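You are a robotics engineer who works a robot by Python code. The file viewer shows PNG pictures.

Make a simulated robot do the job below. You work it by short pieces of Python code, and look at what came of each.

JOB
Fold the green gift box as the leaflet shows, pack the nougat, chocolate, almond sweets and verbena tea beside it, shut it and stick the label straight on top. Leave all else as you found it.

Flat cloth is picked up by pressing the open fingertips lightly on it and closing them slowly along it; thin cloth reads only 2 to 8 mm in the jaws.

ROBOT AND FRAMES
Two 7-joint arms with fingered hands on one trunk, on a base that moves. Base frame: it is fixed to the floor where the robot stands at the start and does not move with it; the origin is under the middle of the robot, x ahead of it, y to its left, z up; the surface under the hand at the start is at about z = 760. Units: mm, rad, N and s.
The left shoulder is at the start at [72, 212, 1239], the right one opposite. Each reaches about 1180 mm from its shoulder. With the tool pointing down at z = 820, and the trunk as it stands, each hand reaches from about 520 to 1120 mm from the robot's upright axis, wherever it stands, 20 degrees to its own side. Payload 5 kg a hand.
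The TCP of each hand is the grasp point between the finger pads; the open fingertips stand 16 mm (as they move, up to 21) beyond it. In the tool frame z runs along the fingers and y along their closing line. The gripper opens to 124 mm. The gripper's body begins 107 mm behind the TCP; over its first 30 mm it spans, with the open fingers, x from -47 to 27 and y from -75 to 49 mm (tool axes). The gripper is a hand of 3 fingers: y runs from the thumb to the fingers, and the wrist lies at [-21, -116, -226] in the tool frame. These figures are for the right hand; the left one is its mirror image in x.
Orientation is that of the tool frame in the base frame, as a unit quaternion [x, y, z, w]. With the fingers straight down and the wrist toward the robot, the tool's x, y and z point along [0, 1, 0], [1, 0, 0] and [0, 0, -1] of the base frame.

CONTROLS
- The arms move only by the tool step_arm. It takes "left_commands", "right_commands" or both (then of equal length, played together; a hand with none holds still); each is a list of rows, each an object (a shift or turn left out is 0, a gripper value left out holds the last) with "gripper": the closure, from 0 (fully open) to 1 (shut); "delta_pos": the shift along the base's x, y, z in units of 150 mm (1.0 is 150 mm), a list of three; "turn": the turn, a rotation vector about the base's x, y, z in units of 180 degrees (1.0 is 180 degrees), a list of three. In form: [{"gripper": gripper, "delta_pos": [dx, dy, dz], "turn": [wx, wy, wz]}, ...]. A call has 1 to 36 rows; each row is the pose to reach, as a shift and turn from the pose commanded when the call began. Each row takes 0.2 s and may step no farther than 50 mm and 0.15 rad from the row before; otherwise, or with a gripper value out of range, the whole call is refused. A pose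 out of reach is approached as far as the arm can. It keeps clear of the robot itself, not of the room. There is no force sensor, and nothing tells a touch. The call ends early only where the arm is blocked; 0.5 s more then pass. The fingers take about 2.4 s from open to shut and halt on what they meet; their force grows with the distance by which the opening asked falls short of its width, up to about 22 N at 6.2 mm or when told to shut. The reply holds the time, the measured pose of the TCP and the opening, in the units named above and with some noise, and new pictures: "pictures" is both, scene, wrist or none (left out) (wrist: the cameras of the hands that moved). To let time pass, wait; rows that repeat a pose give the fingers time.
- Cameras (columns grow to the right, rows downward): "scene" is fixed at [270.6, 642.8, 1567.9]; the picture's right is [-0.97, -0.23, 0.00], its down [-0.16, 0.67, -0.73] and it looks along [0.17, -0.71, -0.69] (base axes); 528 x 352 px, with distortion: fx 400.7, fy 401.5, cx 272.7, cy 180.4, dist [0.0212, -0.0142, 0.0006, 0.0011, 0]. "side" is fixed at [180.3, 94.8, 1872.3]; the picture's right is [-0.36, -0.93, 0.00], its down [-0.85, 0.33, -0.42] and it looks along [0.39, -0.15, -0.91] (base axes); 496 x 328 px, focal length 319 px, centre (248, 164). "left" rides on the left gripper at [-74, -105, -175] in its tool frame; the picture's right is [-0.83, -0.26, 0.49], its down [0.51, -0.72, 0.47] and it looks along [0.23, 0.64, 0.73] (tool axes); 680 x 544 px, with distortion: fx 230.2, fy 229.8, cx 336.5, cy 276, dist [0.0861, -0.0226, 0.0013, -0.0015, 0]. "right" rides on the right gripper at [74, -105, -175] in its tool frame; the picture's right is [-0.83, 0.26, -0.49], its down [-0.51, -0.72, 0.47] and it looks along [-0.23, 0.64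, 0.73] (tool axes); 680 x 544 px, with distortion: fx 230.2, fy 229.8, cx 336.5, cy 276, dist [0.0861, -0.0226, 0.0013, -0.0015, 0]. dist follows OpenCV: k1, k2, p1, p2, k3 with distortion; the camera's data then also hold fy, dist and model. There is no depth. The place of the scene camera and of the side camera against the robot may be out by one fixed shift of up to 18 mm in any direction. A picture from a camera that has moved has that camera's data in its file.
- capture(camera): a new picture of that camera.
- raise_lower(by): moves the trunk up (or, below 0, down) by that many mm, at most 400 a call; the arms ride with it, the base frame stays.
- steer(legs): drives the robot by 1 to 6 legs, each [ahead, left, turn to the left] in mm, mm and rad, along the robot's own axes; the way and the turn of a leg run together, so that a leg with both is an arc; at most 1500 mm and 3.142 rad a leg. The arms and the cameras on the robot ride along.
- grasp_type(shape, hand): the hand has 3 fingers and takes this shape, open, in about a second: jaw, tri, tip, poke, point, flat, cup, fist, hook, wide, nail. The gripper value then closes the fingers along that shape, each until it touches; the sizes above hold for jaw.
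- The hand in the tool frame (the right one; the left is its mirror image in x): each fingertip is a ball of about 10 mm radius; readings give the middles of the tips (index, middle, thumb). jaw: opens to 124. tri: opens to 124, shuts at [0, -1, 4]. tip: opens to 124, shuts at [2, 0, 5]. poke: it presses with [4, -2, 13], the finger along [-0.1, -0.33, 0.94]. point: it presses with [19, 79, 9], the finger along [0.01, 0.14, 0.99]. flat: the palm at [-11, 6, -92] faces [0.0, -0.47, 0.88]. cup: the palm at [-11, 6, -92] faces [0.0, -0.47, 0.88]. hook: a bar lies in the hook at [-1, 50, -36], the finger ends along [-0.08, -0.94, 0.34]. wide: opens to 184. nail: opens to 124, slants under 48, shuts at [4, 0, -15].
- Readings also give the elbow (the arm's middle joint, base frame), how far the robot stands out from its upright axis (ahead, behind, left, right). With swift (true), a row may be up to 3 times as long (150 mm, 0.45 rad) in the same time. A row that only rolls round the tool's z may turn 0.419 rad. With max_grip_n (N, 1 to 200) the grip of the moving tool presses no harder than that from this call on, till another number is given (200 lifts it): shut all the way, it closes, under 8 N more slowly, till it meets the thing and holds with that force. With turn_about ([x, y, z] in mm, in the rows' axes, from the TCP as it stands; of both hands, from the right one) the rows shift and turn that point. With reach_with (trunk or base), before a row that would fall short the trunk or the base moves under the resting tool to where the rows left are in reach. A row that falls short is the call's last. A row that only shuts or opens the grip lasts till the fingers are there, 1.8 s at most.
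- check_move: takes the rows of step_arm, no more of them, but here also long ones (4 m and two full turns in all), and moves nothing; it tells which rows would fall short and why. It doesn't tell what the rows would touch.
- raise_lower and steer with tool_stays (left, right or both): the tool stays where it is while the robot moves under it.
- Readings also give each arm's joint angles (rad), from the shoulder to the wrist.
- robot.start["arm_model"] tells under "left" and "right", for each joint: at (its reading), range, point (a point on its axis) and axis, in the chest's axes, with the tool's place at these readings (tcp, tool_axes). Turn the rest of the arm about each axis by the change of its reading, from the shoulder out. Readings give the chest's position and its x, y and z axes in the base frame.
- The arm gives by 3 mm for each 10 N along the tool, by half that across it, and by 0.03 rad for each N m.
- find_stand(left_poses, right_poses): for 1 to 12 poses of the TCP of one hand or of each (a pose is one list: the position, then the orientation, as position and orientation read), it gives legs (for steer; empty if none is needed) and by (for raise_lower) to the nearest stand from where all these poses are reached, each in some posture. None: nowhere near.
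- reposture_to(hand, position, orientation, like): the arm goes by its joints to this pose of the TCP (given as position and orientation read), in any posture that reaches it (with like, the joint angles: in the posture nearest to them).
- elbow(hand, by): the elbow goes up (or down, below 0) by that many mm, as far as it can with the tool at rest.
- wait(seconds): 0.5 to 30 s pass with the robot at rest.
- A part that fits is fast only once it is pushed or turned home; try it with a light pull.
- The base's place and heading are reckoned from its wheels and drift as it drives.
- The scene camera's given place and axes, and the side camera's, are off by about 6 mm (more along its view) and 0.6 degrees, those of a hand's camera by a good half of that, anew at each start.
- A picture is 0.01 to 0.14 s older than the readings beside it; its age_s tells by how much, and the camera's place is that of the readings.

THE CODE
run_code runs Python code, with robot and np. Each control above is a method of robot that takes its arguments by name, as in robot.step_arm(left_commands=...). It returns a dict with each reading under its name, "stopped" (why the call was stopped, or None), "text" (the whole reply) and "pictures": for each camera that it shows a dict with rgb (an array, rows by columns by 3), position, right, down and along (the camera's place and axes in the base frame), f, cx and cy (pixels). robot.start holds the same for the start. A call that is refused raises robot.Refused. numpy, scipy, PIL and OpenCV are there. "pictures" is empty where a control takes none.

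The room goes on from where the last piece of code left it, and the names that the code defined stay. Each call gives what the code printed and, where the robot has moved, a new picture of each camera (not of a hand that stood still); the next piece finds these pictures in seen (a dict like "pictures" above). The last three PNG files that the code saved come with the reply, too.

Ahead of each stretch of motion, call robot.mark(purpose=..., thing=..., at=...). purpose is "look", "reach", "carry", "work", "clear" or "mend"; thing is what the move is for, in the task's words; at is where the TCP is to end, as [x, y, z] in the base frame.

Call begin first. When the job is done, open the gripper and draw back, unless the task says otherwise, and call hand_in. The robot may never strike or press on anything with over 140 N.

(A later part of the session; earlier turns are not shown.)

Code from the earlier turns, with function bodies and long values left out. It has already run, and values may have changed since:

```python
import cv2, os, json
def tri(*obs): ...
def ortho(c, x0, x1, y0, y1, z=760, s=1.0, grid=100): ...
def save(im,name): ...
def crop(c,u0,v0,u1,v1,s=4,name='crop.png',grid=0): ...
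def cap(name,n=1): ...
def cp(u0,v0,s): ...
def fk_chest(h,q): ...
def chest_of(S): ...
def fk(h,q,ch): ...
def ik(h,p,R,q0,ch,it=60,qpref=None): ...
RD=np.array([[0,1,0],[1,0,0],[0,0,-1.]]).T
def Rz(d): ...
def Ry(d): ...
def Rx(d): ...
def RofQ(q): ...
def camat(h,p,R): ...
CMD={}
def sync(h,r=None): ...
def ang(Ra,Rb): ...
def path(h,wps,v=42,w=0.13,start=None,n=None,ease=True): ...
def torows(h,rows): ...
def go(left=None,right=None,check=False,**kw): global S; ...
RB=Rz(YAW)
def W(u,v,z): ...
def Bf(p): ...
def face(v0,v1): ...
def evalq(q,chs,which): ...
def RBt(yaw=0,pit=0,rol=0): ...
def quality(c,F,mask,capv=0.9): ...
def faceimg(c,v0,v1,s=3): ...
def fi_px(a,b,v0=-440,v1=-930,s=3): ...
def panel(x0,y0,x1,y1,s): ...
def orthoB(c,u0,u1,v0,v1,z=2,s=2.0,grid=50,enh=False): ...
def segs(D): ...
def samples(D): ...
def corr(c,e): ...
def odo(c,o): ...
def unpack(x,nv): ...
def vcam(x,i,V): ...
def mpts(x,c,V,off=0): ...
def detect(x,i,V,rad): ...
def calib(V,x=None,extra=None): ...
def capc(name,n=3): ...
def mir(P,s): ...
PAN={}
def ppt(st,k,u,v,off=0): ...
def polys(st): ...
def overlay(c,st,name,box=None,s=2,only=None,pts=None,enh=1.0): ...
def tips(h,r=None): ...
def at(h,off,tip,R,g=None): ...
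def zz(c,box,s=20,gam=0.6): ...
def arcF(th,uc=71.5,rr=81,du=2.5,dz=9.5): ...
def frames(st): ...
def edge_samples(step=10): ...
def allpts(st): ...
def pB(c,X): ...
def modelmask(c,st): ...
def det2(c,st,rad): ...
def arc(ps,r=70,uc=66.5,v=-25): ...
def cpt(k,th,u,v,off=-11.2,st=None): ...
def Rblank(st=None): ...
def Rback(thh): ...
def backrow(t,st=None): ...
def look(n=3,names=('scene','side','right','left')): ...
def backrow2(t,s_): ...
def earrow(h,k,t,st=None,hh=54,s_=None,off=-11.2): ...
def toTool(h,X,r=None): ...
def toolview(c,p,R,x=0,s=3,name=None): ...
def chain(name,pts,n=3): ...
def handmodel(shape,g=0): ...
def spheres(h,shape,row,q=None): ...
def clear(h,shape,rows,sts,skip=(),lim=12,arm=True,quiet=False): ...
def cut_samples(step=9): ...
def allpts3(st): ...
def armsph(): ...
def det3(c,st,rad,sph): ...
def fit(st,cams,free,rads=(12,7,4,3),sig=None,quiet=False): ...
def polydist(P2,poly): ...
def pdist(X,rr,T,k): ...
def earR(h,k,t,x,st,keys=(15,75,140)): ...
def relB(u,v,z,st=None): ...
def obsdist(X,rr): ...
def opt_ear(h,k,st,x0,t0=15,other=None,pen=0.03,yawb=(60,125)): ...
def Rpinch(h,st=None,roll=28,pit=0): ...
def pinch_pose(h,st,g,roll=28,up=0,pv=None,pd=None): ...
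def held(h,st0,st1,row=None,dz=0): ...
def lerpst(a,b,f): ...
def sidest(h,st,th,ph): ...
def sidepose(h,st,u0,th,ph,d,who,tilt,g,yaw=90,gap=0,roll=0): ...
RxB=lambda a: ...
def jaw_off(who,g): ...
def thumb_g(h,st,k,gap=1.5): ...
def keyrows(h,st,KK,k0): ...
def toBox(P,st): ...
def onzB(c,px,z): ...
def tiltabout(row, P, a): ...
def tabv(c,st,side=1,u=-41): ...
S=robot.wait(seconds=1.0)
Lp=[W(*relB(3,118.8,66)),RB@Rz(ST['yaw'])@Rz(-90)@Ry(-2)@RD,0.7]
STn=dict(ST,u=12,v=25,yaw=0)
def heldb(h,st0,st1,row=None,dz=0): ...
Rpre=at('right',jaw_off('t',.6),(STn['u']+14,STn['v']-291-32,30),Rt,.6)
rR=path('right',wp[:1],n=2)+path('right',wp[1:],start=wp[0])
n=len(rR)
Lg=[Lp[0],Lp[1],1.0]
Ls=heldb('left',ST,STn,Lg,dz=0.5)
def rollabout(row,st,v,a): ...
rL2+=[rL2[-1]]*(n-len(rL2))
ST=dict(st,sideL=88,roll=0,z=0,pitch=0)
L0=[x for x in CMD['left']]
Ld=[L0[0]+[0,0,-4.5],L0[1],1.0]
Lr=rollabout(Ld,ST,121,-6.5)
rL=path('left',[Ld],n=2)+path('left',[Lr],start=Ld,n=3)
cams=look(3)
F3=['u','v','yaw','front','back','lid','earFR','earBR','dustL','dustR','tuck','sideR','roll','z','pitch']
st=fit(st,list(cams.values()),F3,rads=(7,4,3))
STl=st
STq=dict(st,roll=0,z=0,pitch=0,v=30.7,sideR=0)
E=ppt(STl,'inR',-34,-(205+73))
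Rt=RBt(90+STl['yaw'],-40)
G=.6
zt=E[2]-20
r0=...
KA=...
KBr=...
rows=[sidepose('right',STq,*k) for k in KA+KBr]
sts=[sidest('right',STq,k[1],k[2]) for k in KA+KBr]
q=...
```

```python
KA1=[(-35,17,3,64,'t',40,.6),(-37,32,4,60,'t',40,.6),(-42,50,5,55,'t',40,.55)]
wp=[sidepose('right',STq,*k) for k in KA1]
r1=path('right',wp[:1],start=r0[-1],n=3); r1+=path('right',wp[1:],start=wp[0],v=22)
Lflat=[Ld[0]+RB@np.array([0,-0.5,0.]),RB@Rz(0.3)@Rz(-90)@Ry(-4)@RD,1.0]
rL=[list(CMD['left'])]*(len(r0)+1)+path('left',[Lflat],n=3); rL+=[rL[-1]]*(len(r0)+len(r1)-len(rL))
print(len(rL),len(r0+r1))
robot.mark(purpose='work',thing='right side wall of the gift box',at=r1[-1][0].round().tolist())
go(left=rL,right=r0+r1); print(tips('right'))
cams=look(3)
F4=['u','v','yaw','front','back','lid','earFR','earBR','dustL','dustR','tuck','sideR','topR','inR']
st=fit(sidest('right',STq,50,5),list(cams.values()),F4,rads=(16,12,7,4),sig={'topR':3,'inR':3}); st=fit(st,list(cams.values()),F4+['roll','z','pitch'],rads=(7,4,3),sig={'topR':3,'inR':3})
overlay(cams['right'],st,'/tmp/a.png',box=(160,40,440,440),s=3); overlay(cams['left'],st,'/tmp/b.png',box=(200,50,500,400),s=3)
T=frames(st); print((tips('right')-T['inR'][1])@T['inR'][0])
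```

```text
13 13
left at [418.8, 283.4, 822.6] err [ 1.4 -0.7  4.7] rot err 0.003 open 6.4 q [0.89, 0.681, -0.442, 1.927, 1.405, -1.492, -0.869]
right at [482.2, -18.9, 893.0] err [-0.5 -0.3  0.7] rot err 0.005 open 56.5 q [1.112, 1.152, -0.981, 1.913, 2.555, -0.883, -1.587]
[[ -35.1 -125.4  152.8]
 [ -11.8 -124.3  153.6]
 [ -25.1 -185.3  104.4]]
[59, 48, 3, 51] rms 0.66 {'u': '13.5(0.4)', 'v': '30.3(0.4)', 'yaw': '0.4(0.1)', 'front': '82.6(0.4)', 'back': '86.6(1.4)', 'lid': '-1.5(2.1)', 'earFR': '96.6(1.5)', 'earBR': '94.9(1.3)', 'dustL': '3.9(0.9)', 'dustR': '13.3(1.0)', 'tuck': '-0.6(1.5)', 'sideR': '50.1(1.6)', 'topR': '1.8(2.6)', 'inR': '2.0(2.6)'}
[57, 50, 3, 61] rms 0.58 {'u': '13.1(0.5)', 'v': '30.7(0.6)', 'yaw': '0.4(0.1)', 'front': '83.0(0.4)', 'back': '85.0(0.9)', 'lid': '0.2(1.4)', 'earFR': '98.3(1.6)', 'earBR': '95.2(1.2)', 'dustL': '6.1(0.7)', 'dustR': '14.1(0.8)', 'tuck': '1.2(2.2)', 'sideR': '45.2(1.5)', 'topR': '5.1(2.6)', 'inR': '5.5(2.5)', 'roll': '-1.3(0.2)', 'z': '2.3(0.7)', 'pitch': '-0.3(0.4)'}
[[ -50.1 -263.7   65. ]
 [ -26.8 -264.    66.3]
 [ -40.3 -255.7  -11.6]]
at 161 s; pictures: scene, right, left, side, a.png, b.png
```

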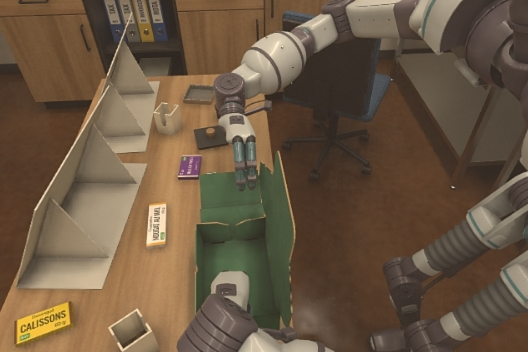

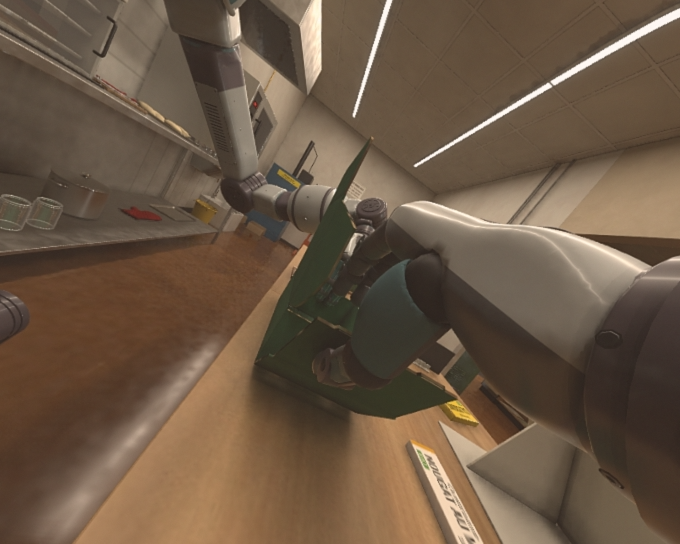

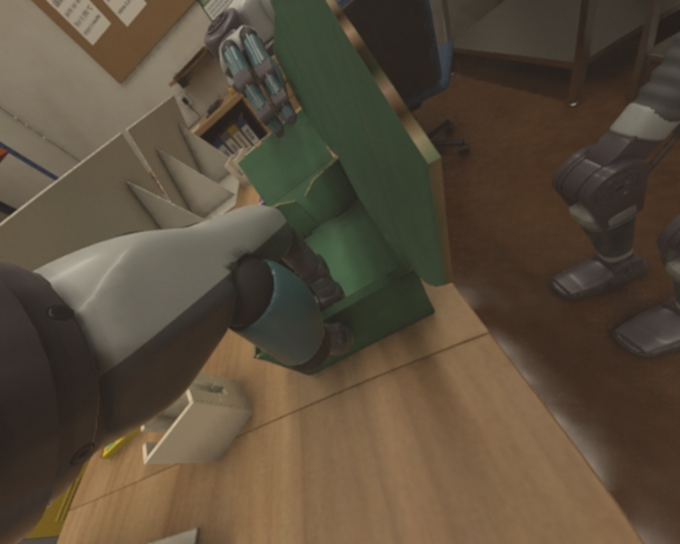

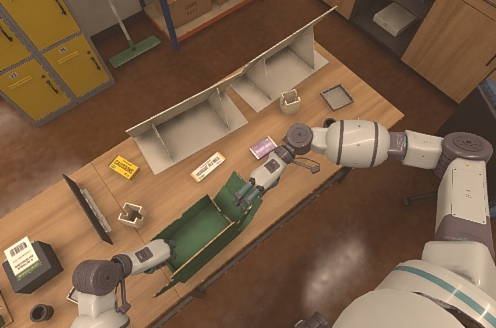

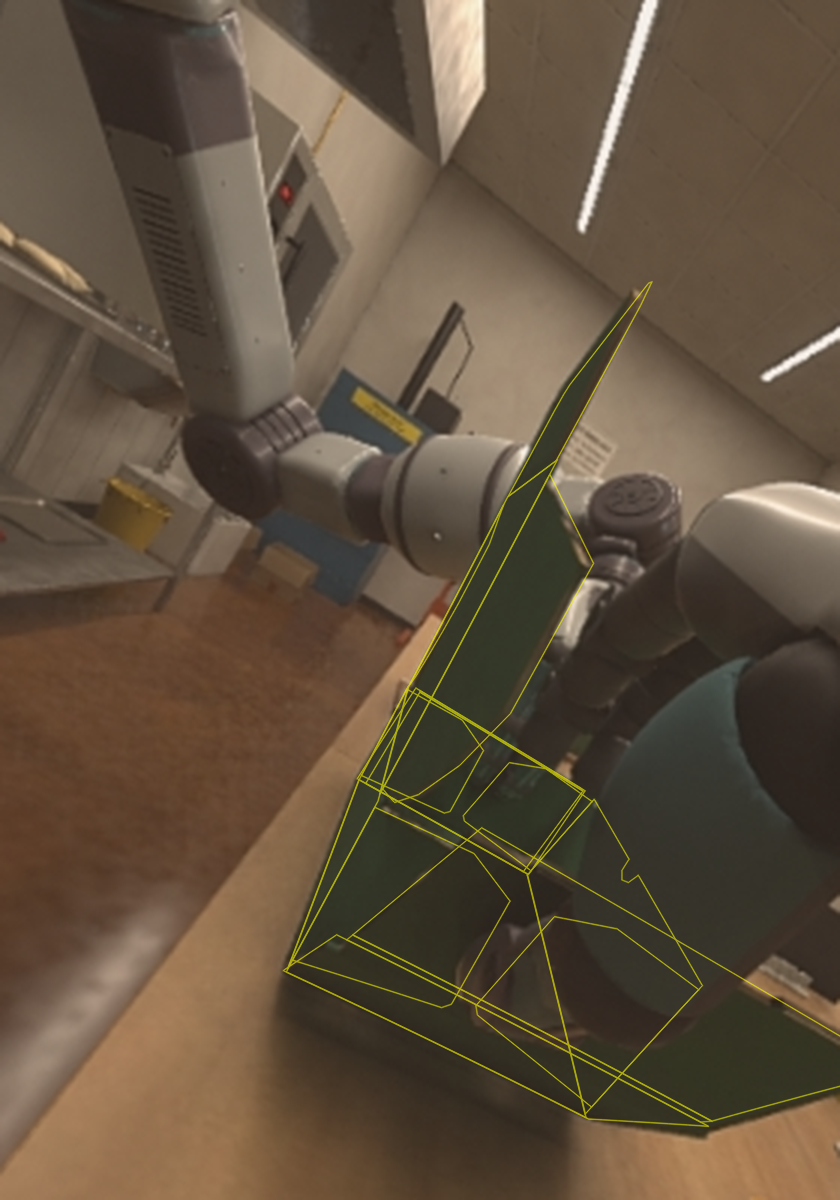

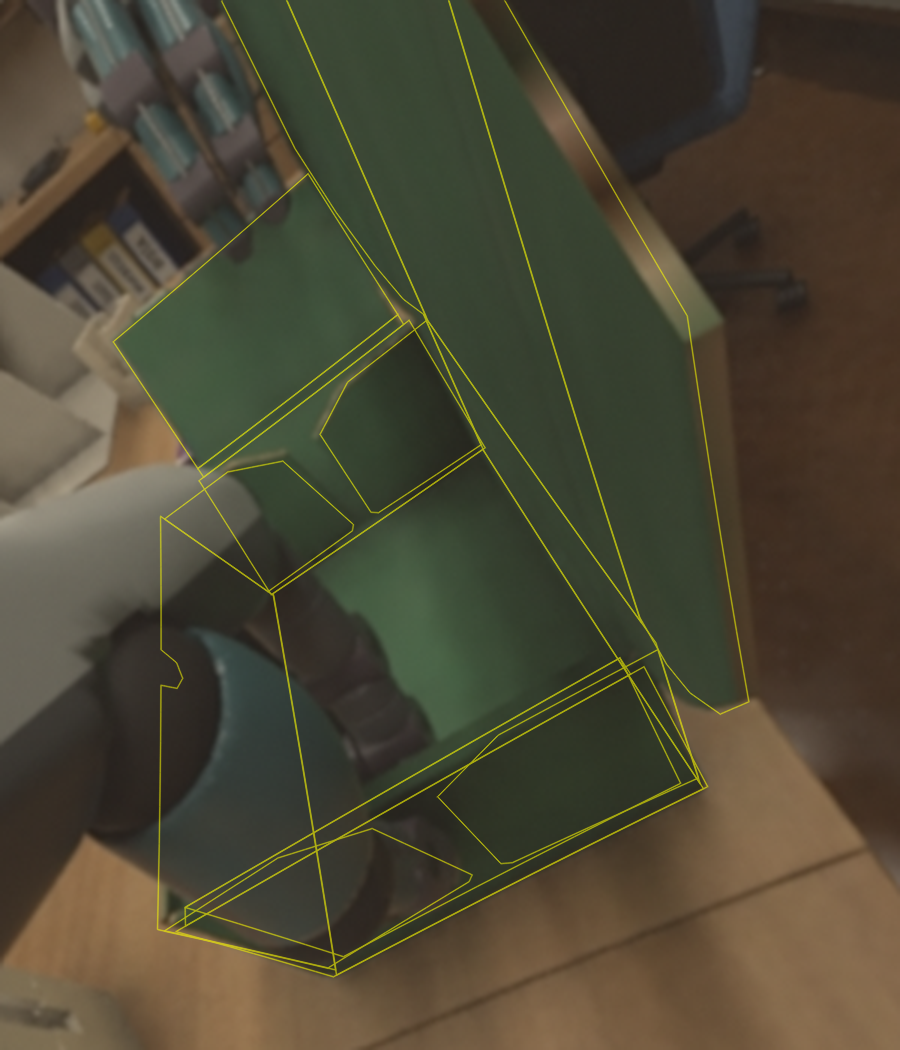

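```python
ST=dict(st,roll=-1,z=1.5,pitch=0,back=85.6,lid=-0.6,dustR=13.6,dustL=5.6)
def dustneed(X,rr,st):
    for a in np.arange(st['dustR'],-25,-0.5):
        T=frames(dict(st,dustR=a)); Lc=(X-T['dustR'][1])@T['dustR'][0]; poly=np.array(PAN['dustR'][3],np.float32)
        sd_=np.array([cv2.pointPolygonTest(poly,(float(x),float(y)),True) for x,y in Lc[:,:2]])
        d=np.hypot(np.maximum(0,-sd_),np.maximum(0,Lc[:,2]))-1.15-rr
        if d.min()>0: return a
    return -99
for th,ph in[(54,8),(58,8),(62,8),(66,8),(70,9),(76,10),(84,12)]:
    s=sidest('right',ST,th,ph); E=np.array([ppt(s,'inR',-np.interp(v,[208,288.5],[74.3,71.2]),-v) for v in np.linspace(208,288.5,30)])
    out=[]
    for u0,ro in[(-45,0),(-50,-8),(-52,-12),(-52,-16)]:
        nm,X,rr,_=spheres('right','jaw',sidepose('right',ST,u0,th,ph,53,'t',40,.55,roll=ro)); m=np.array([n not in('cam','stalk','wrist','cuff') for n in nm])
        out.append(dustneed(X[m],rr[m],s))
    print(th,'panel needs dust <=',dustneed(E,np.full(len(E),1.15),s),'hand gives',out)
```

```text
54 panel needs dust <= 13.6 hand gives [np.float64(13.6), np.float64(9.6), np.float64(4.1), np.float64(-0.40000000000000036)]
58 panel needs dust <= 13.6 hand gives [np.float64(13.6), np.float64(13.6), np.float64(7.1), np.float64(1.5999999999999996)]
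62 panel needs dust <= 13.6 hand gives [np.float64(13.6), np.float64(13.6), np.float64(12.1), np.float64(5.1)]
66 panel needs dust <= 11.1 hand gives [np.float64(13.6), np.float64(13.6), np.float64(13.6), np.float64(9.6)]
70 panel needs dust <= 12.1 hand gives [np.float64(13.6), np.float64(13.6), np.float64(13.6), np.float64(13.6)]
76 panel needs dust <= 13.6 hand gives [np.float64(13.6), np.float64(13.6), np.float64(9.1), np.float64(6.1)]
84 panel needs dust <= 13.6 hand gives [np.float64(13.6), np.float64(8.6), np.float64(2.5999999999999996), np.float64(-1.9000000000000004)]
at 161 s; pictures: none, as the robot has not moved
```

```python
for th,ph in[(54,8),(58,8),(62,8),(66,8),(70,9),(74,10)]:
    s=sidest('right',ST,th,ph); out=[]
    for u0,ro,g,yw in[(-52,-12,.76,90),(-52,-8,.76,100),(-50,-6,.76,108),(-52,-14,.76,102)]:
        r=sidepose('right',ST,u0,th,ph,53,'t',40,g,roll=ro,yaw=yw)
        nm,X,rr,_=spheres('right','jaw',r); m=np.array([n not in('cam','stalk','wrist','cuff') for n in nm])
        out.append((float(round(dustneed(X[m],rr[m],s),1)),))
    b=clear('right','jaw',[r],s,lim=15,quiet=True)
    print(th,out,sorted([(d,*kk) for kk,(d,i) in b.items()]))
```

```text
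54 [(5.1,), (4.6,), (6.1,), (0.6,)] [(-10.6, 'index', 'dustR'), (-5.2, 'itip', 'dustR'), (-1.7, 'ttip', 'inR'), (5.1, 'thumb', 'inR'), (9.9, 'middle', 'dustR')]
58 [(2.1,), (5.6,), (6.1,), (0.1,)] [(-11.2, 'index', 'dustR'), (-2.8, 'itip', 'dustR'), (-1.7, 'ttip', 'inR'), (6.1, 'thumb', 'inR'), (10.4, 'middle', 'dustR')]
62 [(3.1,), (6.1,), (7.1,), (0.1,)] [(-12.0, 'index', 'dustR'), (-1.6, 'ttip', 'inR'), (-0.5, 'itip', 'dustR'), (7.0, 'thumb', 'inR'), (10.9, 'middle', 'dustR')]
66 [(5.1,), (8.6,), (8.6,), (1.1,)] [(-9.9, 'index', 'dustR'), (-1.6, 'ttip', 'inR'), (1.9, 'itip', 'dustR'), (7.8, 'thumb', 'inR'), (10.8, 'ttip', 'dustR'), (12.9, 'thumb', 'dustR'), (13.7, 'middle', 'dustR')]
70 [(7.1,), (11.1,), (11.1,), (2.6,)] [(-7.3, 'index', 'dustR'), (-1.6, 'ttip', 'inR'), (4.6, 'itip', 'dustR'), (6.9, 'thumb', 'dustR'), (8.2, 'ttip', 'dustR'), (8.9, 'thumb', 'inR')]
74 [(9.6,), (13.6,), (13.6,), (3.6,)] [(-4.6, 'index', 'dustR'), (-1.6, 'ttip', 'inR'), (4.1, 'thumb', 'dustR'), (7.3, 'itip', 'dustR'), (9.8, 'thumb', 'inR'), (10.3, 'ttip', 'dustR'), (13.8, 'itip', 'lid'), (14.8, 'index', 'inR')]
at 161 s; pictures: none, as the robot has not moved
```

```python
STq=dict(ST,roll=-0.8,z=1.0)
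KA2=[((-50,54,8,53,'t',40,.76),-12,94),((-52,62,8,53,'t',40,.76),-14,95),((-52,70,9,52,'t',40,.76),-14,95),((-49,77,10,52,'t',40,.76),-11,94),((-38,85,12,51,'t',40,.64),-5,92),((-24,90,24,49,'t',40,.55),0,90),((-12,90,46,46,'t',40,.55),0,90)]
wp=[sidepose('right',STq,*k,roll=ro,yaw=yw) for k,ro,yw in KA2]
rR=path('right',wp[:1],n=4)+[list(w) for w in wp[1:4]]+path('right',wp[4:],start=wp[3],v=17)
al=[CMD['right']]+rR; print([(round(float(np.linalg.norm(b[0]-a[0]))),round(ang(a[1],b[1]),2),round(b[2],2)) for a,b in zip(al,al[1:])])
for r in rR:
    if abs(r[2]-.55)<0.02: r[2]=.55
r=go(right=rR,check=True)
if 'every row' in r['text']:
    robot.mark(purpose='work',thing='right side wall of the gift box',at=rR[-1][0].round().tolist())
    go(right=rR); print(tips('right'))
    cams=look(3)
    st=fit(sidest('right',STq,89,46),list(cams.values()),F4,rads=(12,7,4),sig={'topR':5,'inR':5}); st=fit(st,list(cams.values()),F4+['roll','z','pitch'],rads=(7,4,3),sig={'topR':5,'inR':5})
    overlay(cams['right'],st,'/tmp/a.png',box=(120,60,480,500),s=2); overlay(cams['left'],st,'/tmp/b.png',box=(200,50,500,400),s=3)
    T=frames(st); print((tips('right')-T['inR'][1])@T['inR'][0])
```

```text
[(2, np.float64(0.04), 0.59), (4, np.float64(0.05), 0.66), (4, np.float64(0.05), 0.72), (2, np.float64(0.03), 0.76), (20, np.float64(0.03), 0.76), (20, np.float64(0.0), 0.76), (18, np.float64(0.04), 0.76), (10, np.float64(0.03), 0.72), (16, np.float64(0.05), 0.66), (16, np.float64(0.04), 0.6), (16, np.float64(0.04), 0.56), (15, np.float64(0.01), 0.55), (9, np.float64(0.0), 0.55)]
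every row is in reach
right fingertips at the last pose, as now bent (base frame): [[449.0, 133.0, 936.0], [470.0, 141.0, 937.0], [478.0, 80.0, 887.0]]
right at [467.3, 104.9, 916.6] err [ 0.3 -1.5  0.2] rot err 0.006 open 60.1 q [1.299, 0.967, -1.126, 1.941, 2.386, -0.714, -1.351]
[[ -6.9  -3.8 176.4]
 [ 18.   -3.4 175.8]
 [  0.1 -69.1 125.7]]
[34, 26, 58, 58] rms 0.73 {'u': '14.2(0.5)', 'v': '31.0(0.3)', 'yaw': '0.4(0.1)', 'front': '85.4(0.5)', 'back': '86.4(1.1)', 'lid': '-4.0(1.7)', 'earFR': '96.6(3.7)', 'earBR': '95.2(10.0)', 'dustL': '5.5(0.8)', 'dustR': '13.6(0.9)', 'tuck': '-0.3(0.7)', 'sideR': '91.1(0.5)', 'topR': '21.1(3.5)', 'inR': '19.9(3.5)'}
[49, 27, 54, 59] rms 0.63 {'u': '15.0(0.6)', 'v': '30.8(0.6)', 'yaw': '0.6(0.1)', 'front': '85.2(0.5)', 'back': '84.6(1.0)', 'lid': '-0.9(1.5)', 'earFR': '91.2(2.7)', 'earBR': '100.7(4.4)', 'dustL': '6.3(0.6)', 'dustR': '14.5(0.7)', 'tuck': '-1.4(0.7)', 'sideR': '92.6(0.5)', 'topR': '19.6(3.4)', 'inR': '17.1(3.4)', 'roll': '0.2(0.2)', 'z': '-1.8(0.7)', 'pitch': '0.2(0.4)'}
[[ -21.6 -328.3    5.2]
 [   3.3 -327.9    5.8]
 [ -15.5 -247.7  -13.5]]
at 164 s; pictures: scene, right, side, a.png, b.png
```

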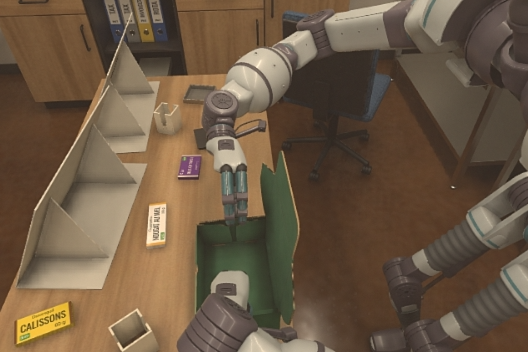

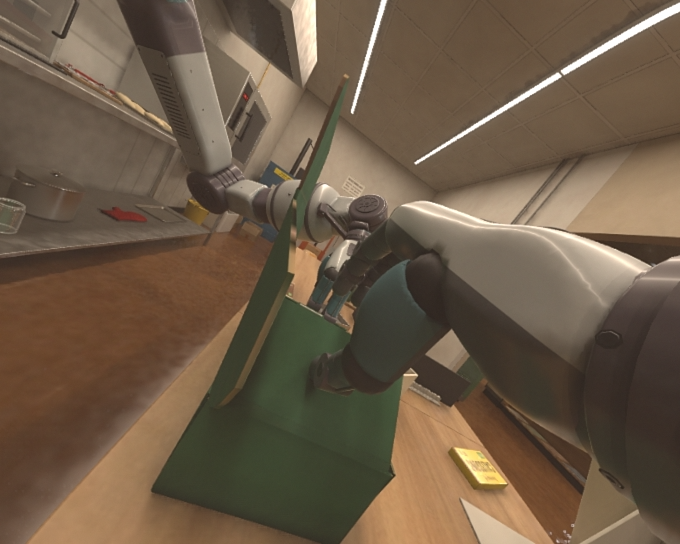

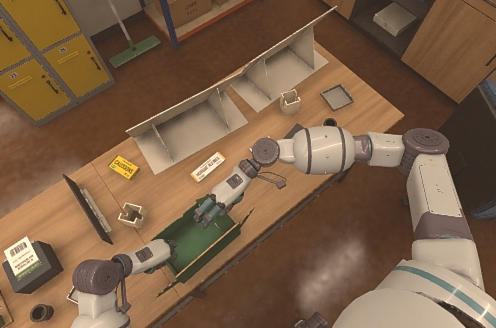

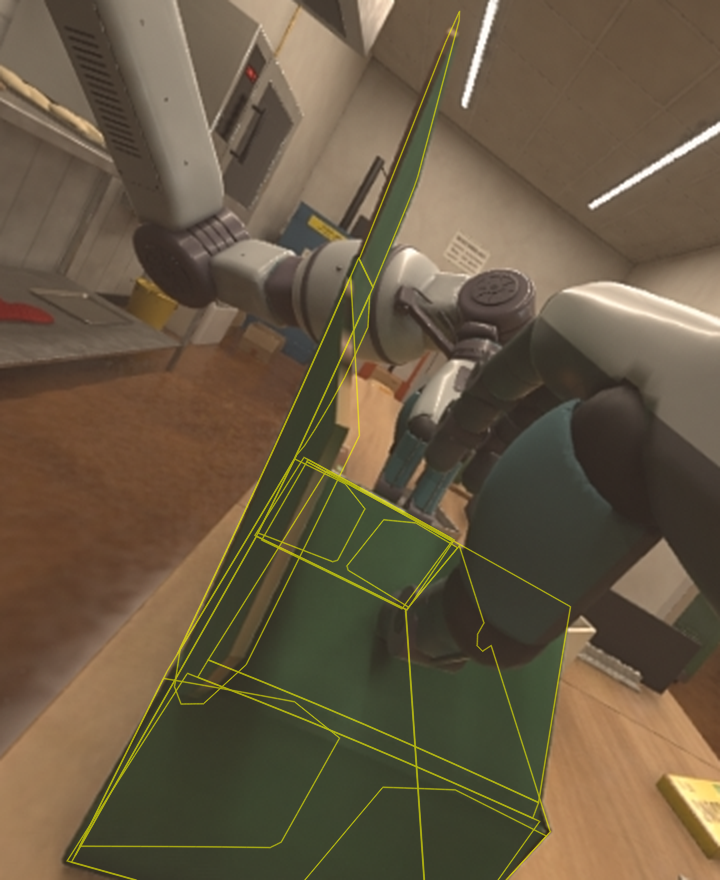

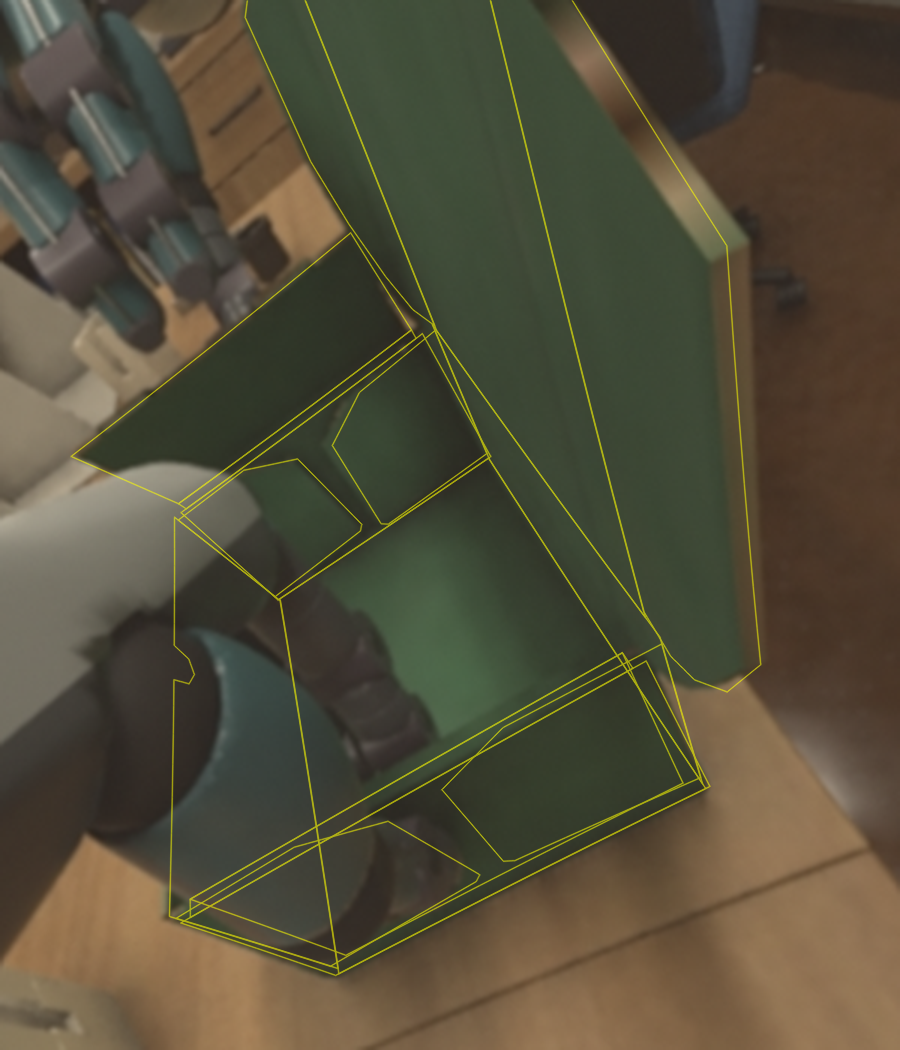

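```python
ST=dict(st,u=14.5,v=30.8,yaw=0.5,roll=0,z=0,pitch=0,front=85,back=85.6,lid=-1.5,earFR=94,earBR=94,dustR=13)
KB=[((-9,90,54,44,'t',40,.72),2),((-6,90,60,43,'t',40,.93),4),((-3,90,64,71,'f',22,.93),3),((0,90,74,70,'f',8,.7),3),((2,90,88,68,'f',3,.44),4),((4,90,100,67,'f',6,.39),3),((6,90,116,66,'f',12,.45),2)]
k=(8,90,136,66,'f',9); KB.append((k+(thumb_g('right',ST,k,3),),3)); print(KB[-1])
rR,sts=keyrows('right',ST,KB,(-12,90,46,46,'t',40,.55))
# no tiny grip changes
for a,b in zip(rR,rR[1:]):
    if 0<abs(b[2]-a[2])<0.026: b[2]=a[2]
print([round(r[2],2) for r in rR])
b=clear('right','jaw',rR,sts,lim=25,skip=[('*',k) for k in('inR','topR','sideR','earFR','earBR')])
nm,X,rr,q=spheres('left','jaw',CMD['left'],np.array(S['left_joint angles']))
print(min((np.linalg.norm(spheres('right','jaw',r)[1][:,None]-X,axis=-1)-rr-spheres('right','jaw',r)[2][:,None]).min() for r in rR))
```

```text
((8, 90, 136, 66, 'f', 9, 0.58), 3)
[np.float64(0.64), np.float64(0.72), np.float64(0.77), np.float64(0.82), np.float64(0.88), np.float64(0.93), 0.93, 0.93, 0.93, np.float64(0.85), np.float64(0.78), np.float64(0.7), np.float64(0.64), np.float64(0.57), np.float64(0.5), np.float64(0.44), np.float64(0.44), np.float64(0.41), np.float64(0.41), np.float64(0.41), np.float64(0.45), np.float64(0.49), np.float64(0.54), np.float64(0.58)]
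right []
106.91028577446892
at 164 s; pictures: none, as the robot has not moved
```

```python
for i in (16,17,18,19): rR[i][2]=0.40
robot.mark(purpose='work',thing='right inner flap of the gift box',at=rR[-1][0].round().tolist())
go(right=rR); print([toBox(t,ST).round(1) for t in tips('right')],S['right_fingertips'])
cams=look(3)
F4=['u','v','yaw','front','back','lid','dustL','dustR','tuck','sideR','topR','inR']
st=fit(sidest('right',ST,88,138),list(cams.values()),F4,rads=(12,7,4),sig={'topR':5,'inR':5})
overlay(cams['right'],st,'/tmp/a.png',box=(120,60,480,500),s=2); overlay(cams['left'],st,'/tmp/b.png',box=(200,50,500,400),s=3); overlay(cams['scene'],None,'/tmp/c.png',box=(170,150,320,352),s=5,enh=1.6)
```

```text
right at [495.0, 79.8, 807.5] err [-0.6 -1.4  0.6] rot err 0.005 open 57.8 q [1.585, 0.899, -1.484, 1.892, 1.803, -0.78, -0.862]
[array([ -5.6, -62.6,  48.5]), array([ 20. , -55.2,  47.5]), array([   3.4, -133. ,   38.4])] [[9.0, 36.8, 3.7], [-16.7, 43.9, 5.7], [0.1, -34.3, 2.6]]
[67, 24, 44, 59] rms 0.76 {'u': '15.9(0.6)', 'v': '32.0(0.4)', 'yaw': '0.7(0.1)', 'front': '86.5(0.6)', 'back': '85.2(0.5)', 'lid': '-2.8(0.7)', 'dustL': '3.5(0.6)', 'dustR': '13.7(0.5)', 'tuck': '2.7(1.0)', 'sideR': '89.3(0.4)', 'topR': '63.0(3.3)', 'inR': '68.7(5.0)'}
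at 170 s; pictures: scene, right, side, a.png, b.png, c.png
```

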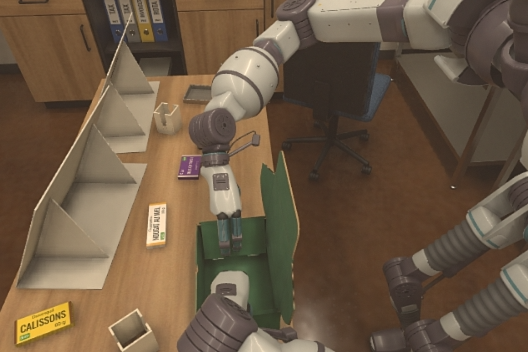

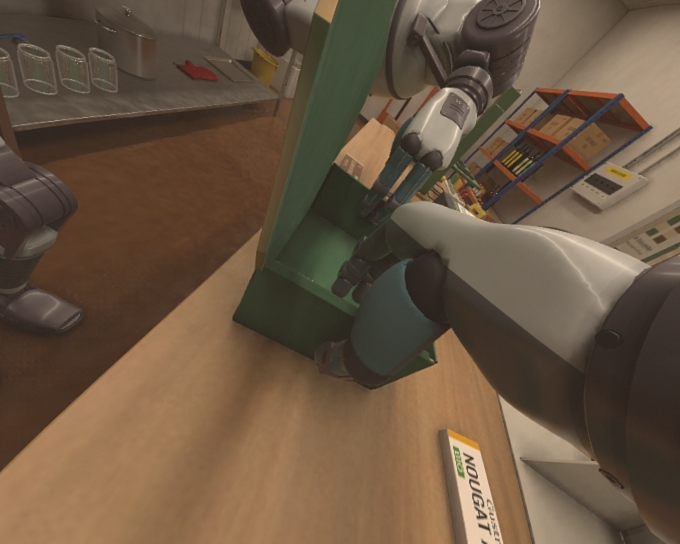

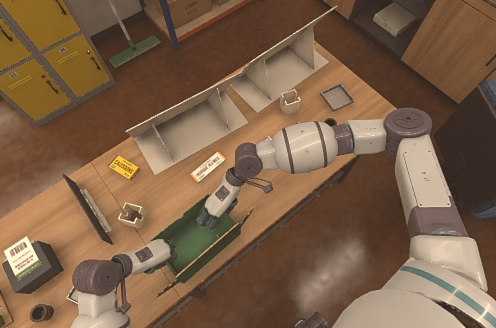

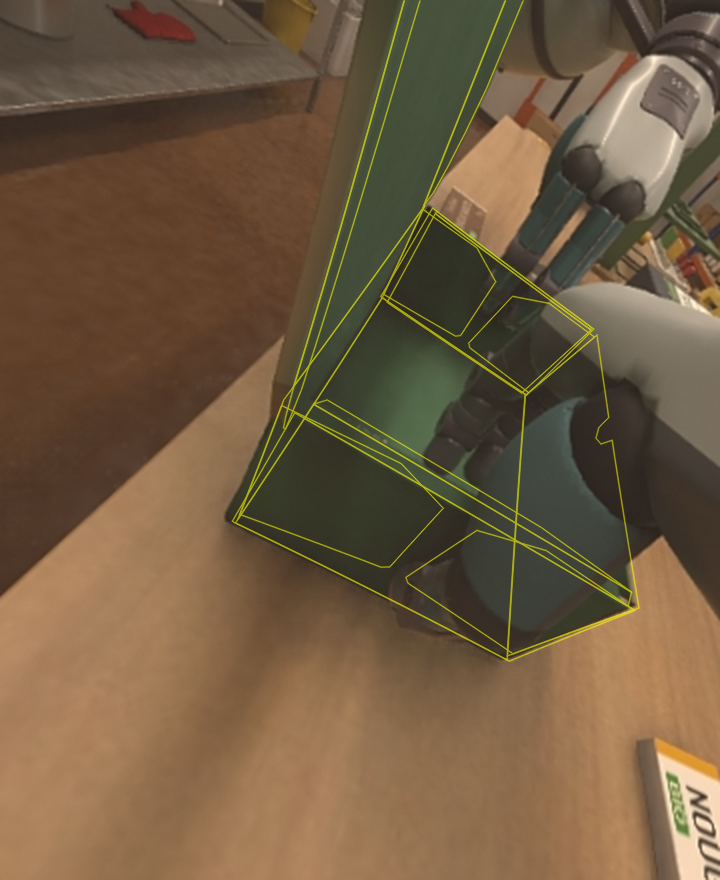

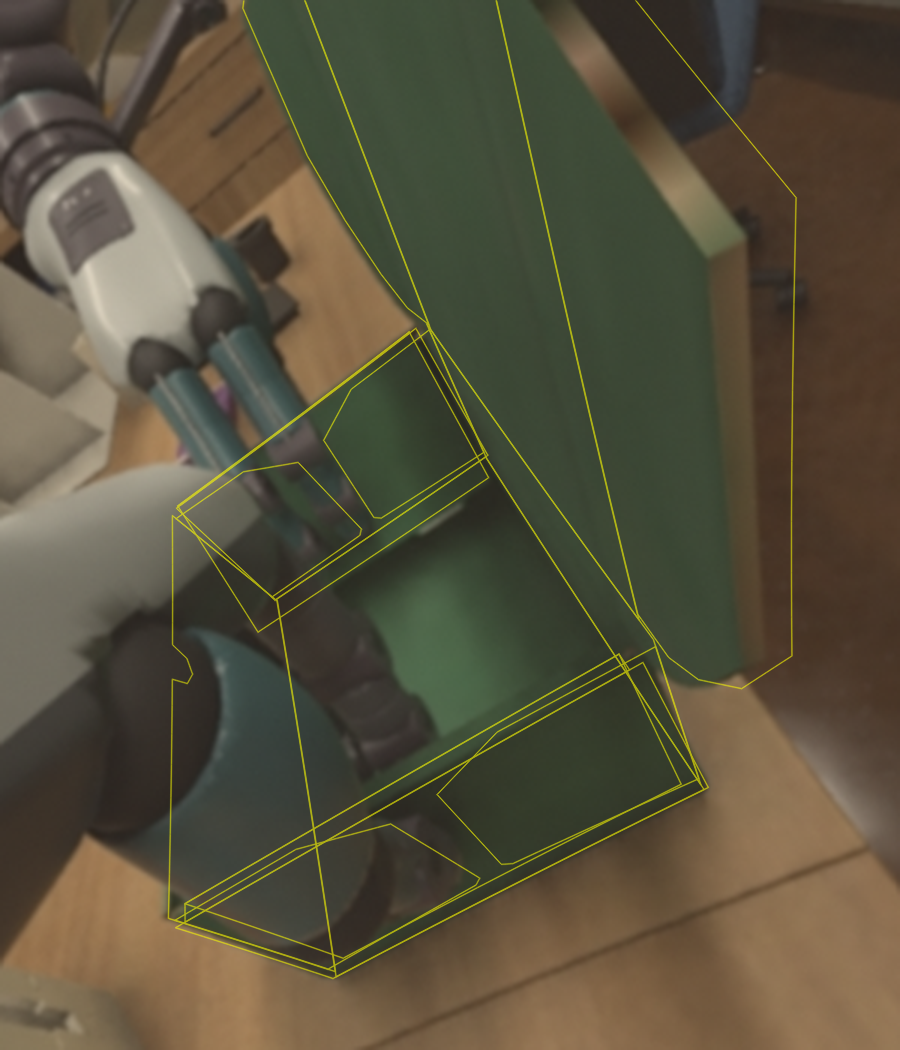

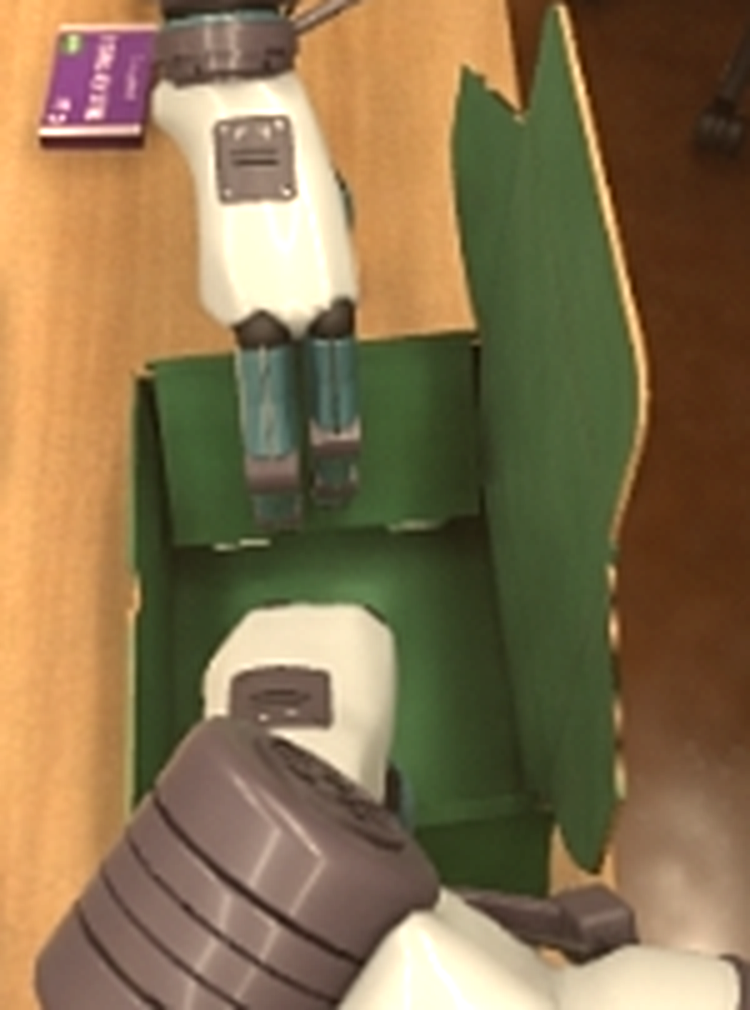

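```python
ST=dict(ST,u=15,v=31.2,yaw=0.6,front=86.3)
KB=[]
for k,n in [((8,90,156,66,'f',5),2),((8,90,170,67,'f',3),2),((8,90,179,68,'f',2),2)]:
    KB.append((k+(thumb_g('right',ST,k,0.5),),n))
print(KB)
rR,sts=keyrows('right',ST,KB,(8,90,136,66,'f',9,.58))
print([toBox(Bf(r[0]),ST).round(1).tolist() for r in rR])
for r in rR[3:]: r[2]=1.0
b=clear('right','jaw',rR,sts,lim=25,skip=[('*',k) for k in('inR','topR','sideR','earFR','earBR')])
robot.mark(purpose='work',thing='right inner flap of the gift box, tabs into the slots',at=rR[-1][0].round().tolist())
go(right=rR+[rR[-1]]*3); print([toBox(t,ST).round(1) for t in tips('right')],S['right_fingertips'])
cams=look(3)
F5=['u','v','yaw','front','back','lid','dustL','dustR','tuck','sideR']
st=fit(sidest('right',ST,89,176),list(cams.values()),F5,rads=(7,4)); print(tabv(cams['scene'],st,-1),tabv(cams['left'],st,-1))
P=[ppt(st,'base',u,-112.6,1.15) for u in(-53,-29,29,53)]
overlay(capc('scene',8),None,'/tmp/c.png',box=(180,190,300,290),s=8,enh=2.2,pts=P); overlay(capc('left',8),None,'/tmp/b.png',box=(260,140,400,280),s=7,enh=2.5,pts=P)
```

```text
[((8, 90, 156, 66, 'f', 5, 0.74), 2), ((8, 90, 170, 67, 'f', 3, 0.85), 2), ((8, 90, 179, 68, 'f', 2, 0.93), 2)]
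[[4.5, -100.7, 38.7], [4.5, -104.2, 32.7], [4.5, -107.3, 28.6], [4.5, -110.9, 25.1], [4.5, -113.2, 23.1], [4.5, -115.7, 21.5]]
right [(5.7, 5, 'itip', 'base'), (5.7, 5, 'mtip', 'base'), (6.1, 5, 'ttip', 'base'), (7.2, 5, 'ttip', 'table'), (8.0, 5, 'itip', 'table'), (8.0, 5, 'mtip', 'table'), (12.7, 5, 'middle', 'base'), (15.0, 5, 'middle', 'table'), (21.6, 5, 'thumb', 'table'), (22.4, 5, 'thumb', 'base')]
right at [500.7, 65.9, 785.4] err [-1.4  0.2  2.8] rot err 0.008 open 31.6 q [1.632, 0.88, -1.553, 1.885, 1.691, -0.817, -0.768]
[array([ -4.2, -88.8,  20.2]), array([ 18.1, -86.7,  21.6]), array([   2.3, -130.9,   21.6])] [[7.6, 25.9, 5.1], [-14.7, 28.2, 3.7], [0.9, -16.0, 2.0]]
[67, 21, 14, 67] rms 0.77 {'u': '15.1(0.6)', 'v': '31.1(0.4)', 'yaw': '1.0(0.2)', 'front': '85.8(0.5)', 'back': '85.3(0.6)', 'lid': '-2.8(0.7)', 'dustL': '6.5(0.6)', 'dustR': '11.8(0.6)', 'tuck': '3.1(0.9)', 'sideR': '89.3(0.5)'}
(89.5, 21.3) (94.5, 12.3)
at 172 s; pictures: scene, right, side, c.png, b.png
```

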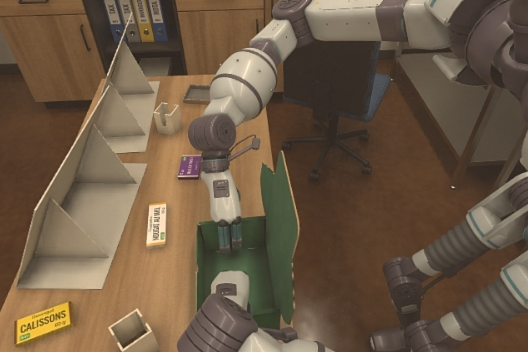

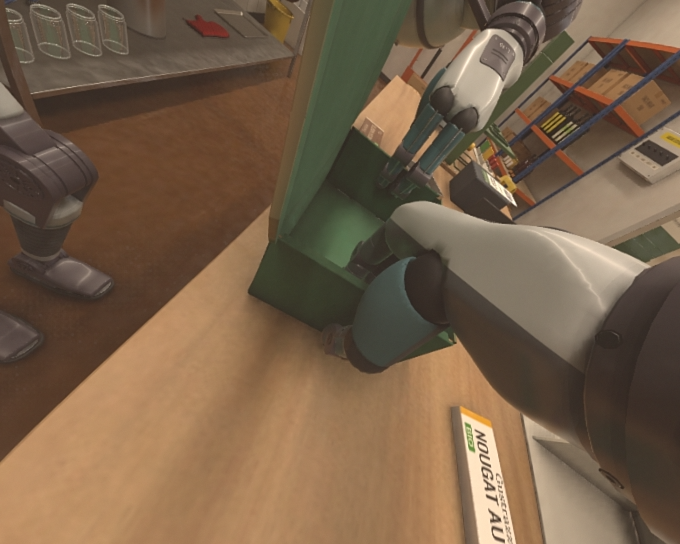

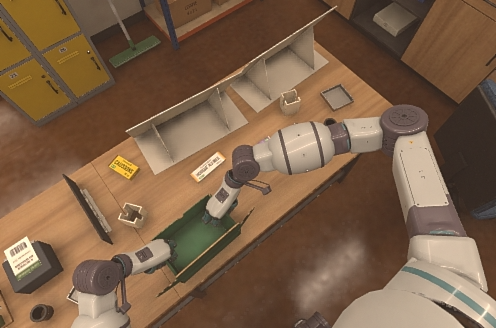

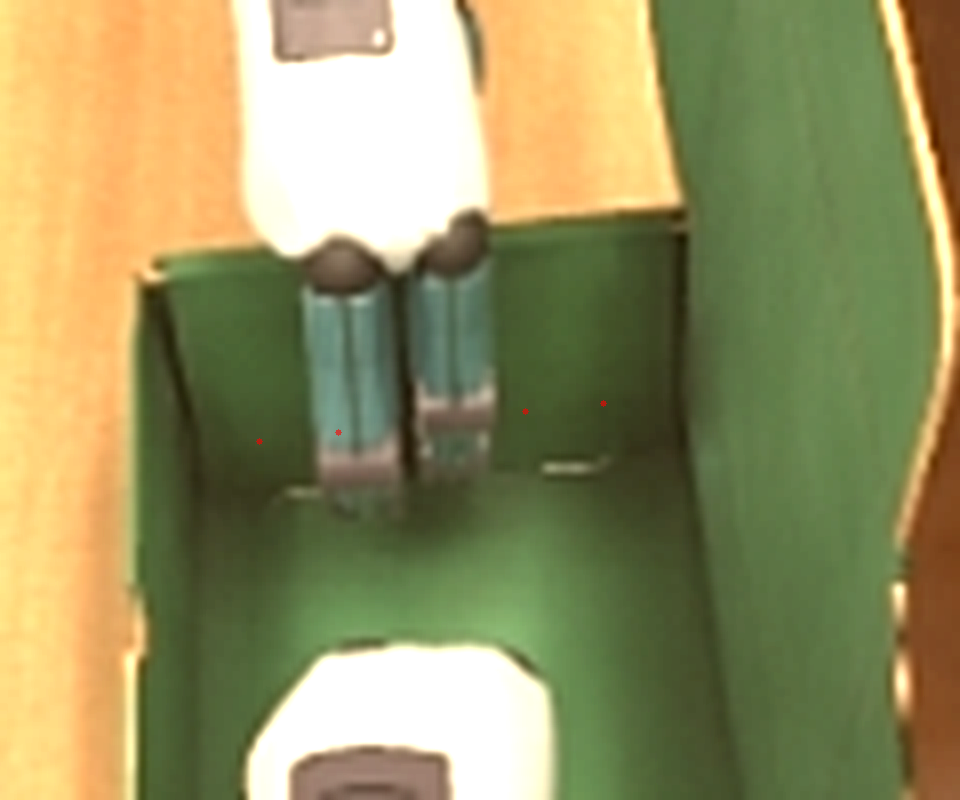

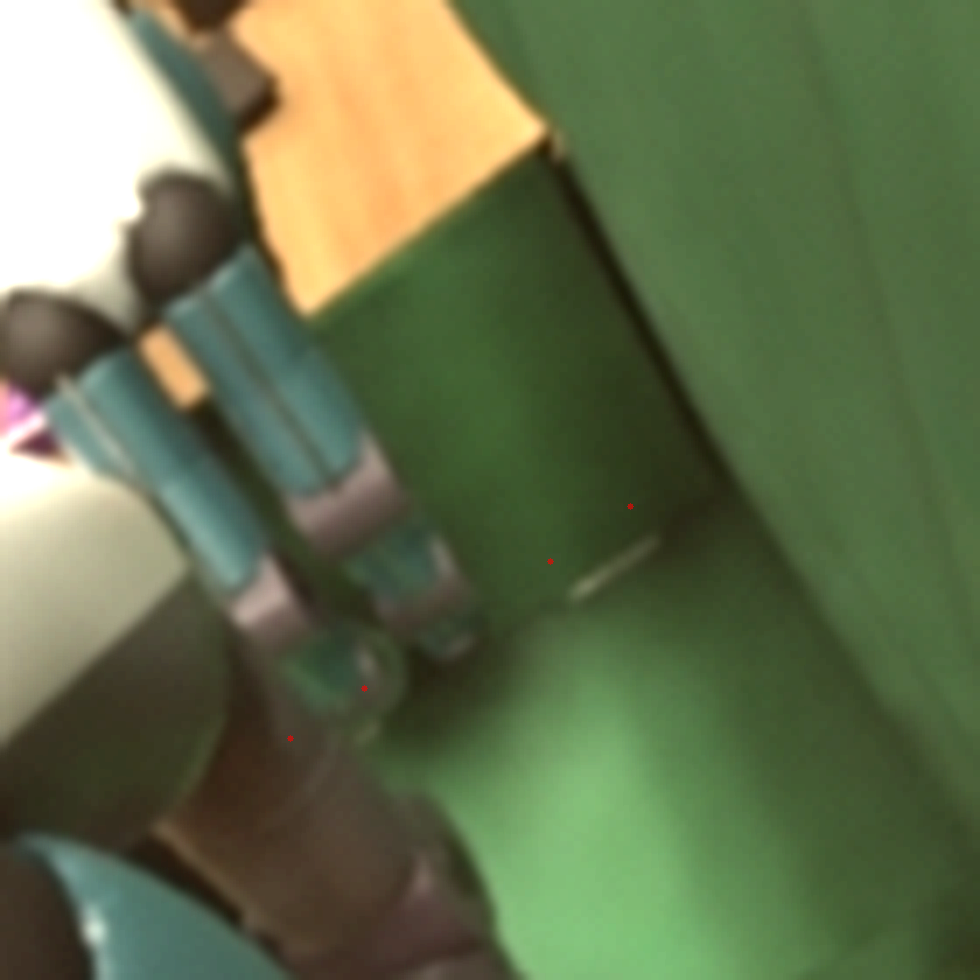

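```python
p,R,g=CMD['right']
w0=[p+np.array([0,0,3.]),R,0.74]
th=w0[0]+R@np.array([0.9,-16,2.])
w1=tiltabout([w0[0],R,1.0],th,8)
rR=[w0,[w0[0],R,1.0]]+path('right',[w1],start=[w0[0],R,1.0],n=3)+[w1]*2
go(right=rR); print([toBox(t,ST).round(1) for t in tips('right')],S['right_fingertips'])
cams=look(3)
st=fit(sidest('right',ST,89,176),list(cams.values()),F5,rads=(7,4)); print(tabv(cams['scene'],st,-1),tabv(cams['left'],st,-1))
P=[ppt(st,'base',u,-112.6,1.15) for u in(-53,-29,29,53)]
overlay(capc('left',8),None,'/tmp/b.png',box=(260,140,400,280),s=7,enh=2.5,pts=P)
```

```text
right at [503.4, 63.5, 787.4] err [ 1.1 -1.7 -0.4] rot err 0.003 open 23.5 q [1.552, 0.923, -1.48, 1.868, 1.843, -0.764, -0.951]
[array([ -3.8, -99.1,  25.3]), array([ 21.3, -96.7,  27.2]), array([   4.7, -128.4,   23.7])] [[8.8, 18.6, 4.2], [-16.3, 21.3, 2.8], [0.3, -10.5, 0.8]]
[55, 14, 20, 57] rms 0.74 {'u': '14.3(0.6)', 'v': '31.7(0.4)', 'yaw': '1.1(0.2)', 'front': '84.3(0.6)', 'back': '86.4(0.6)', 'lid': '-3.1(0.7)', 'dustL': '3.9(0.6)', 'dustR': '11.7(0.7)', 'tuck': '-3.9(1.6)', 'sideR': '84.5(0.6)'}
(107.0, 13.0) (113.25, 9.7)
at 174 s; pictures: scene, right, side, b.png
```

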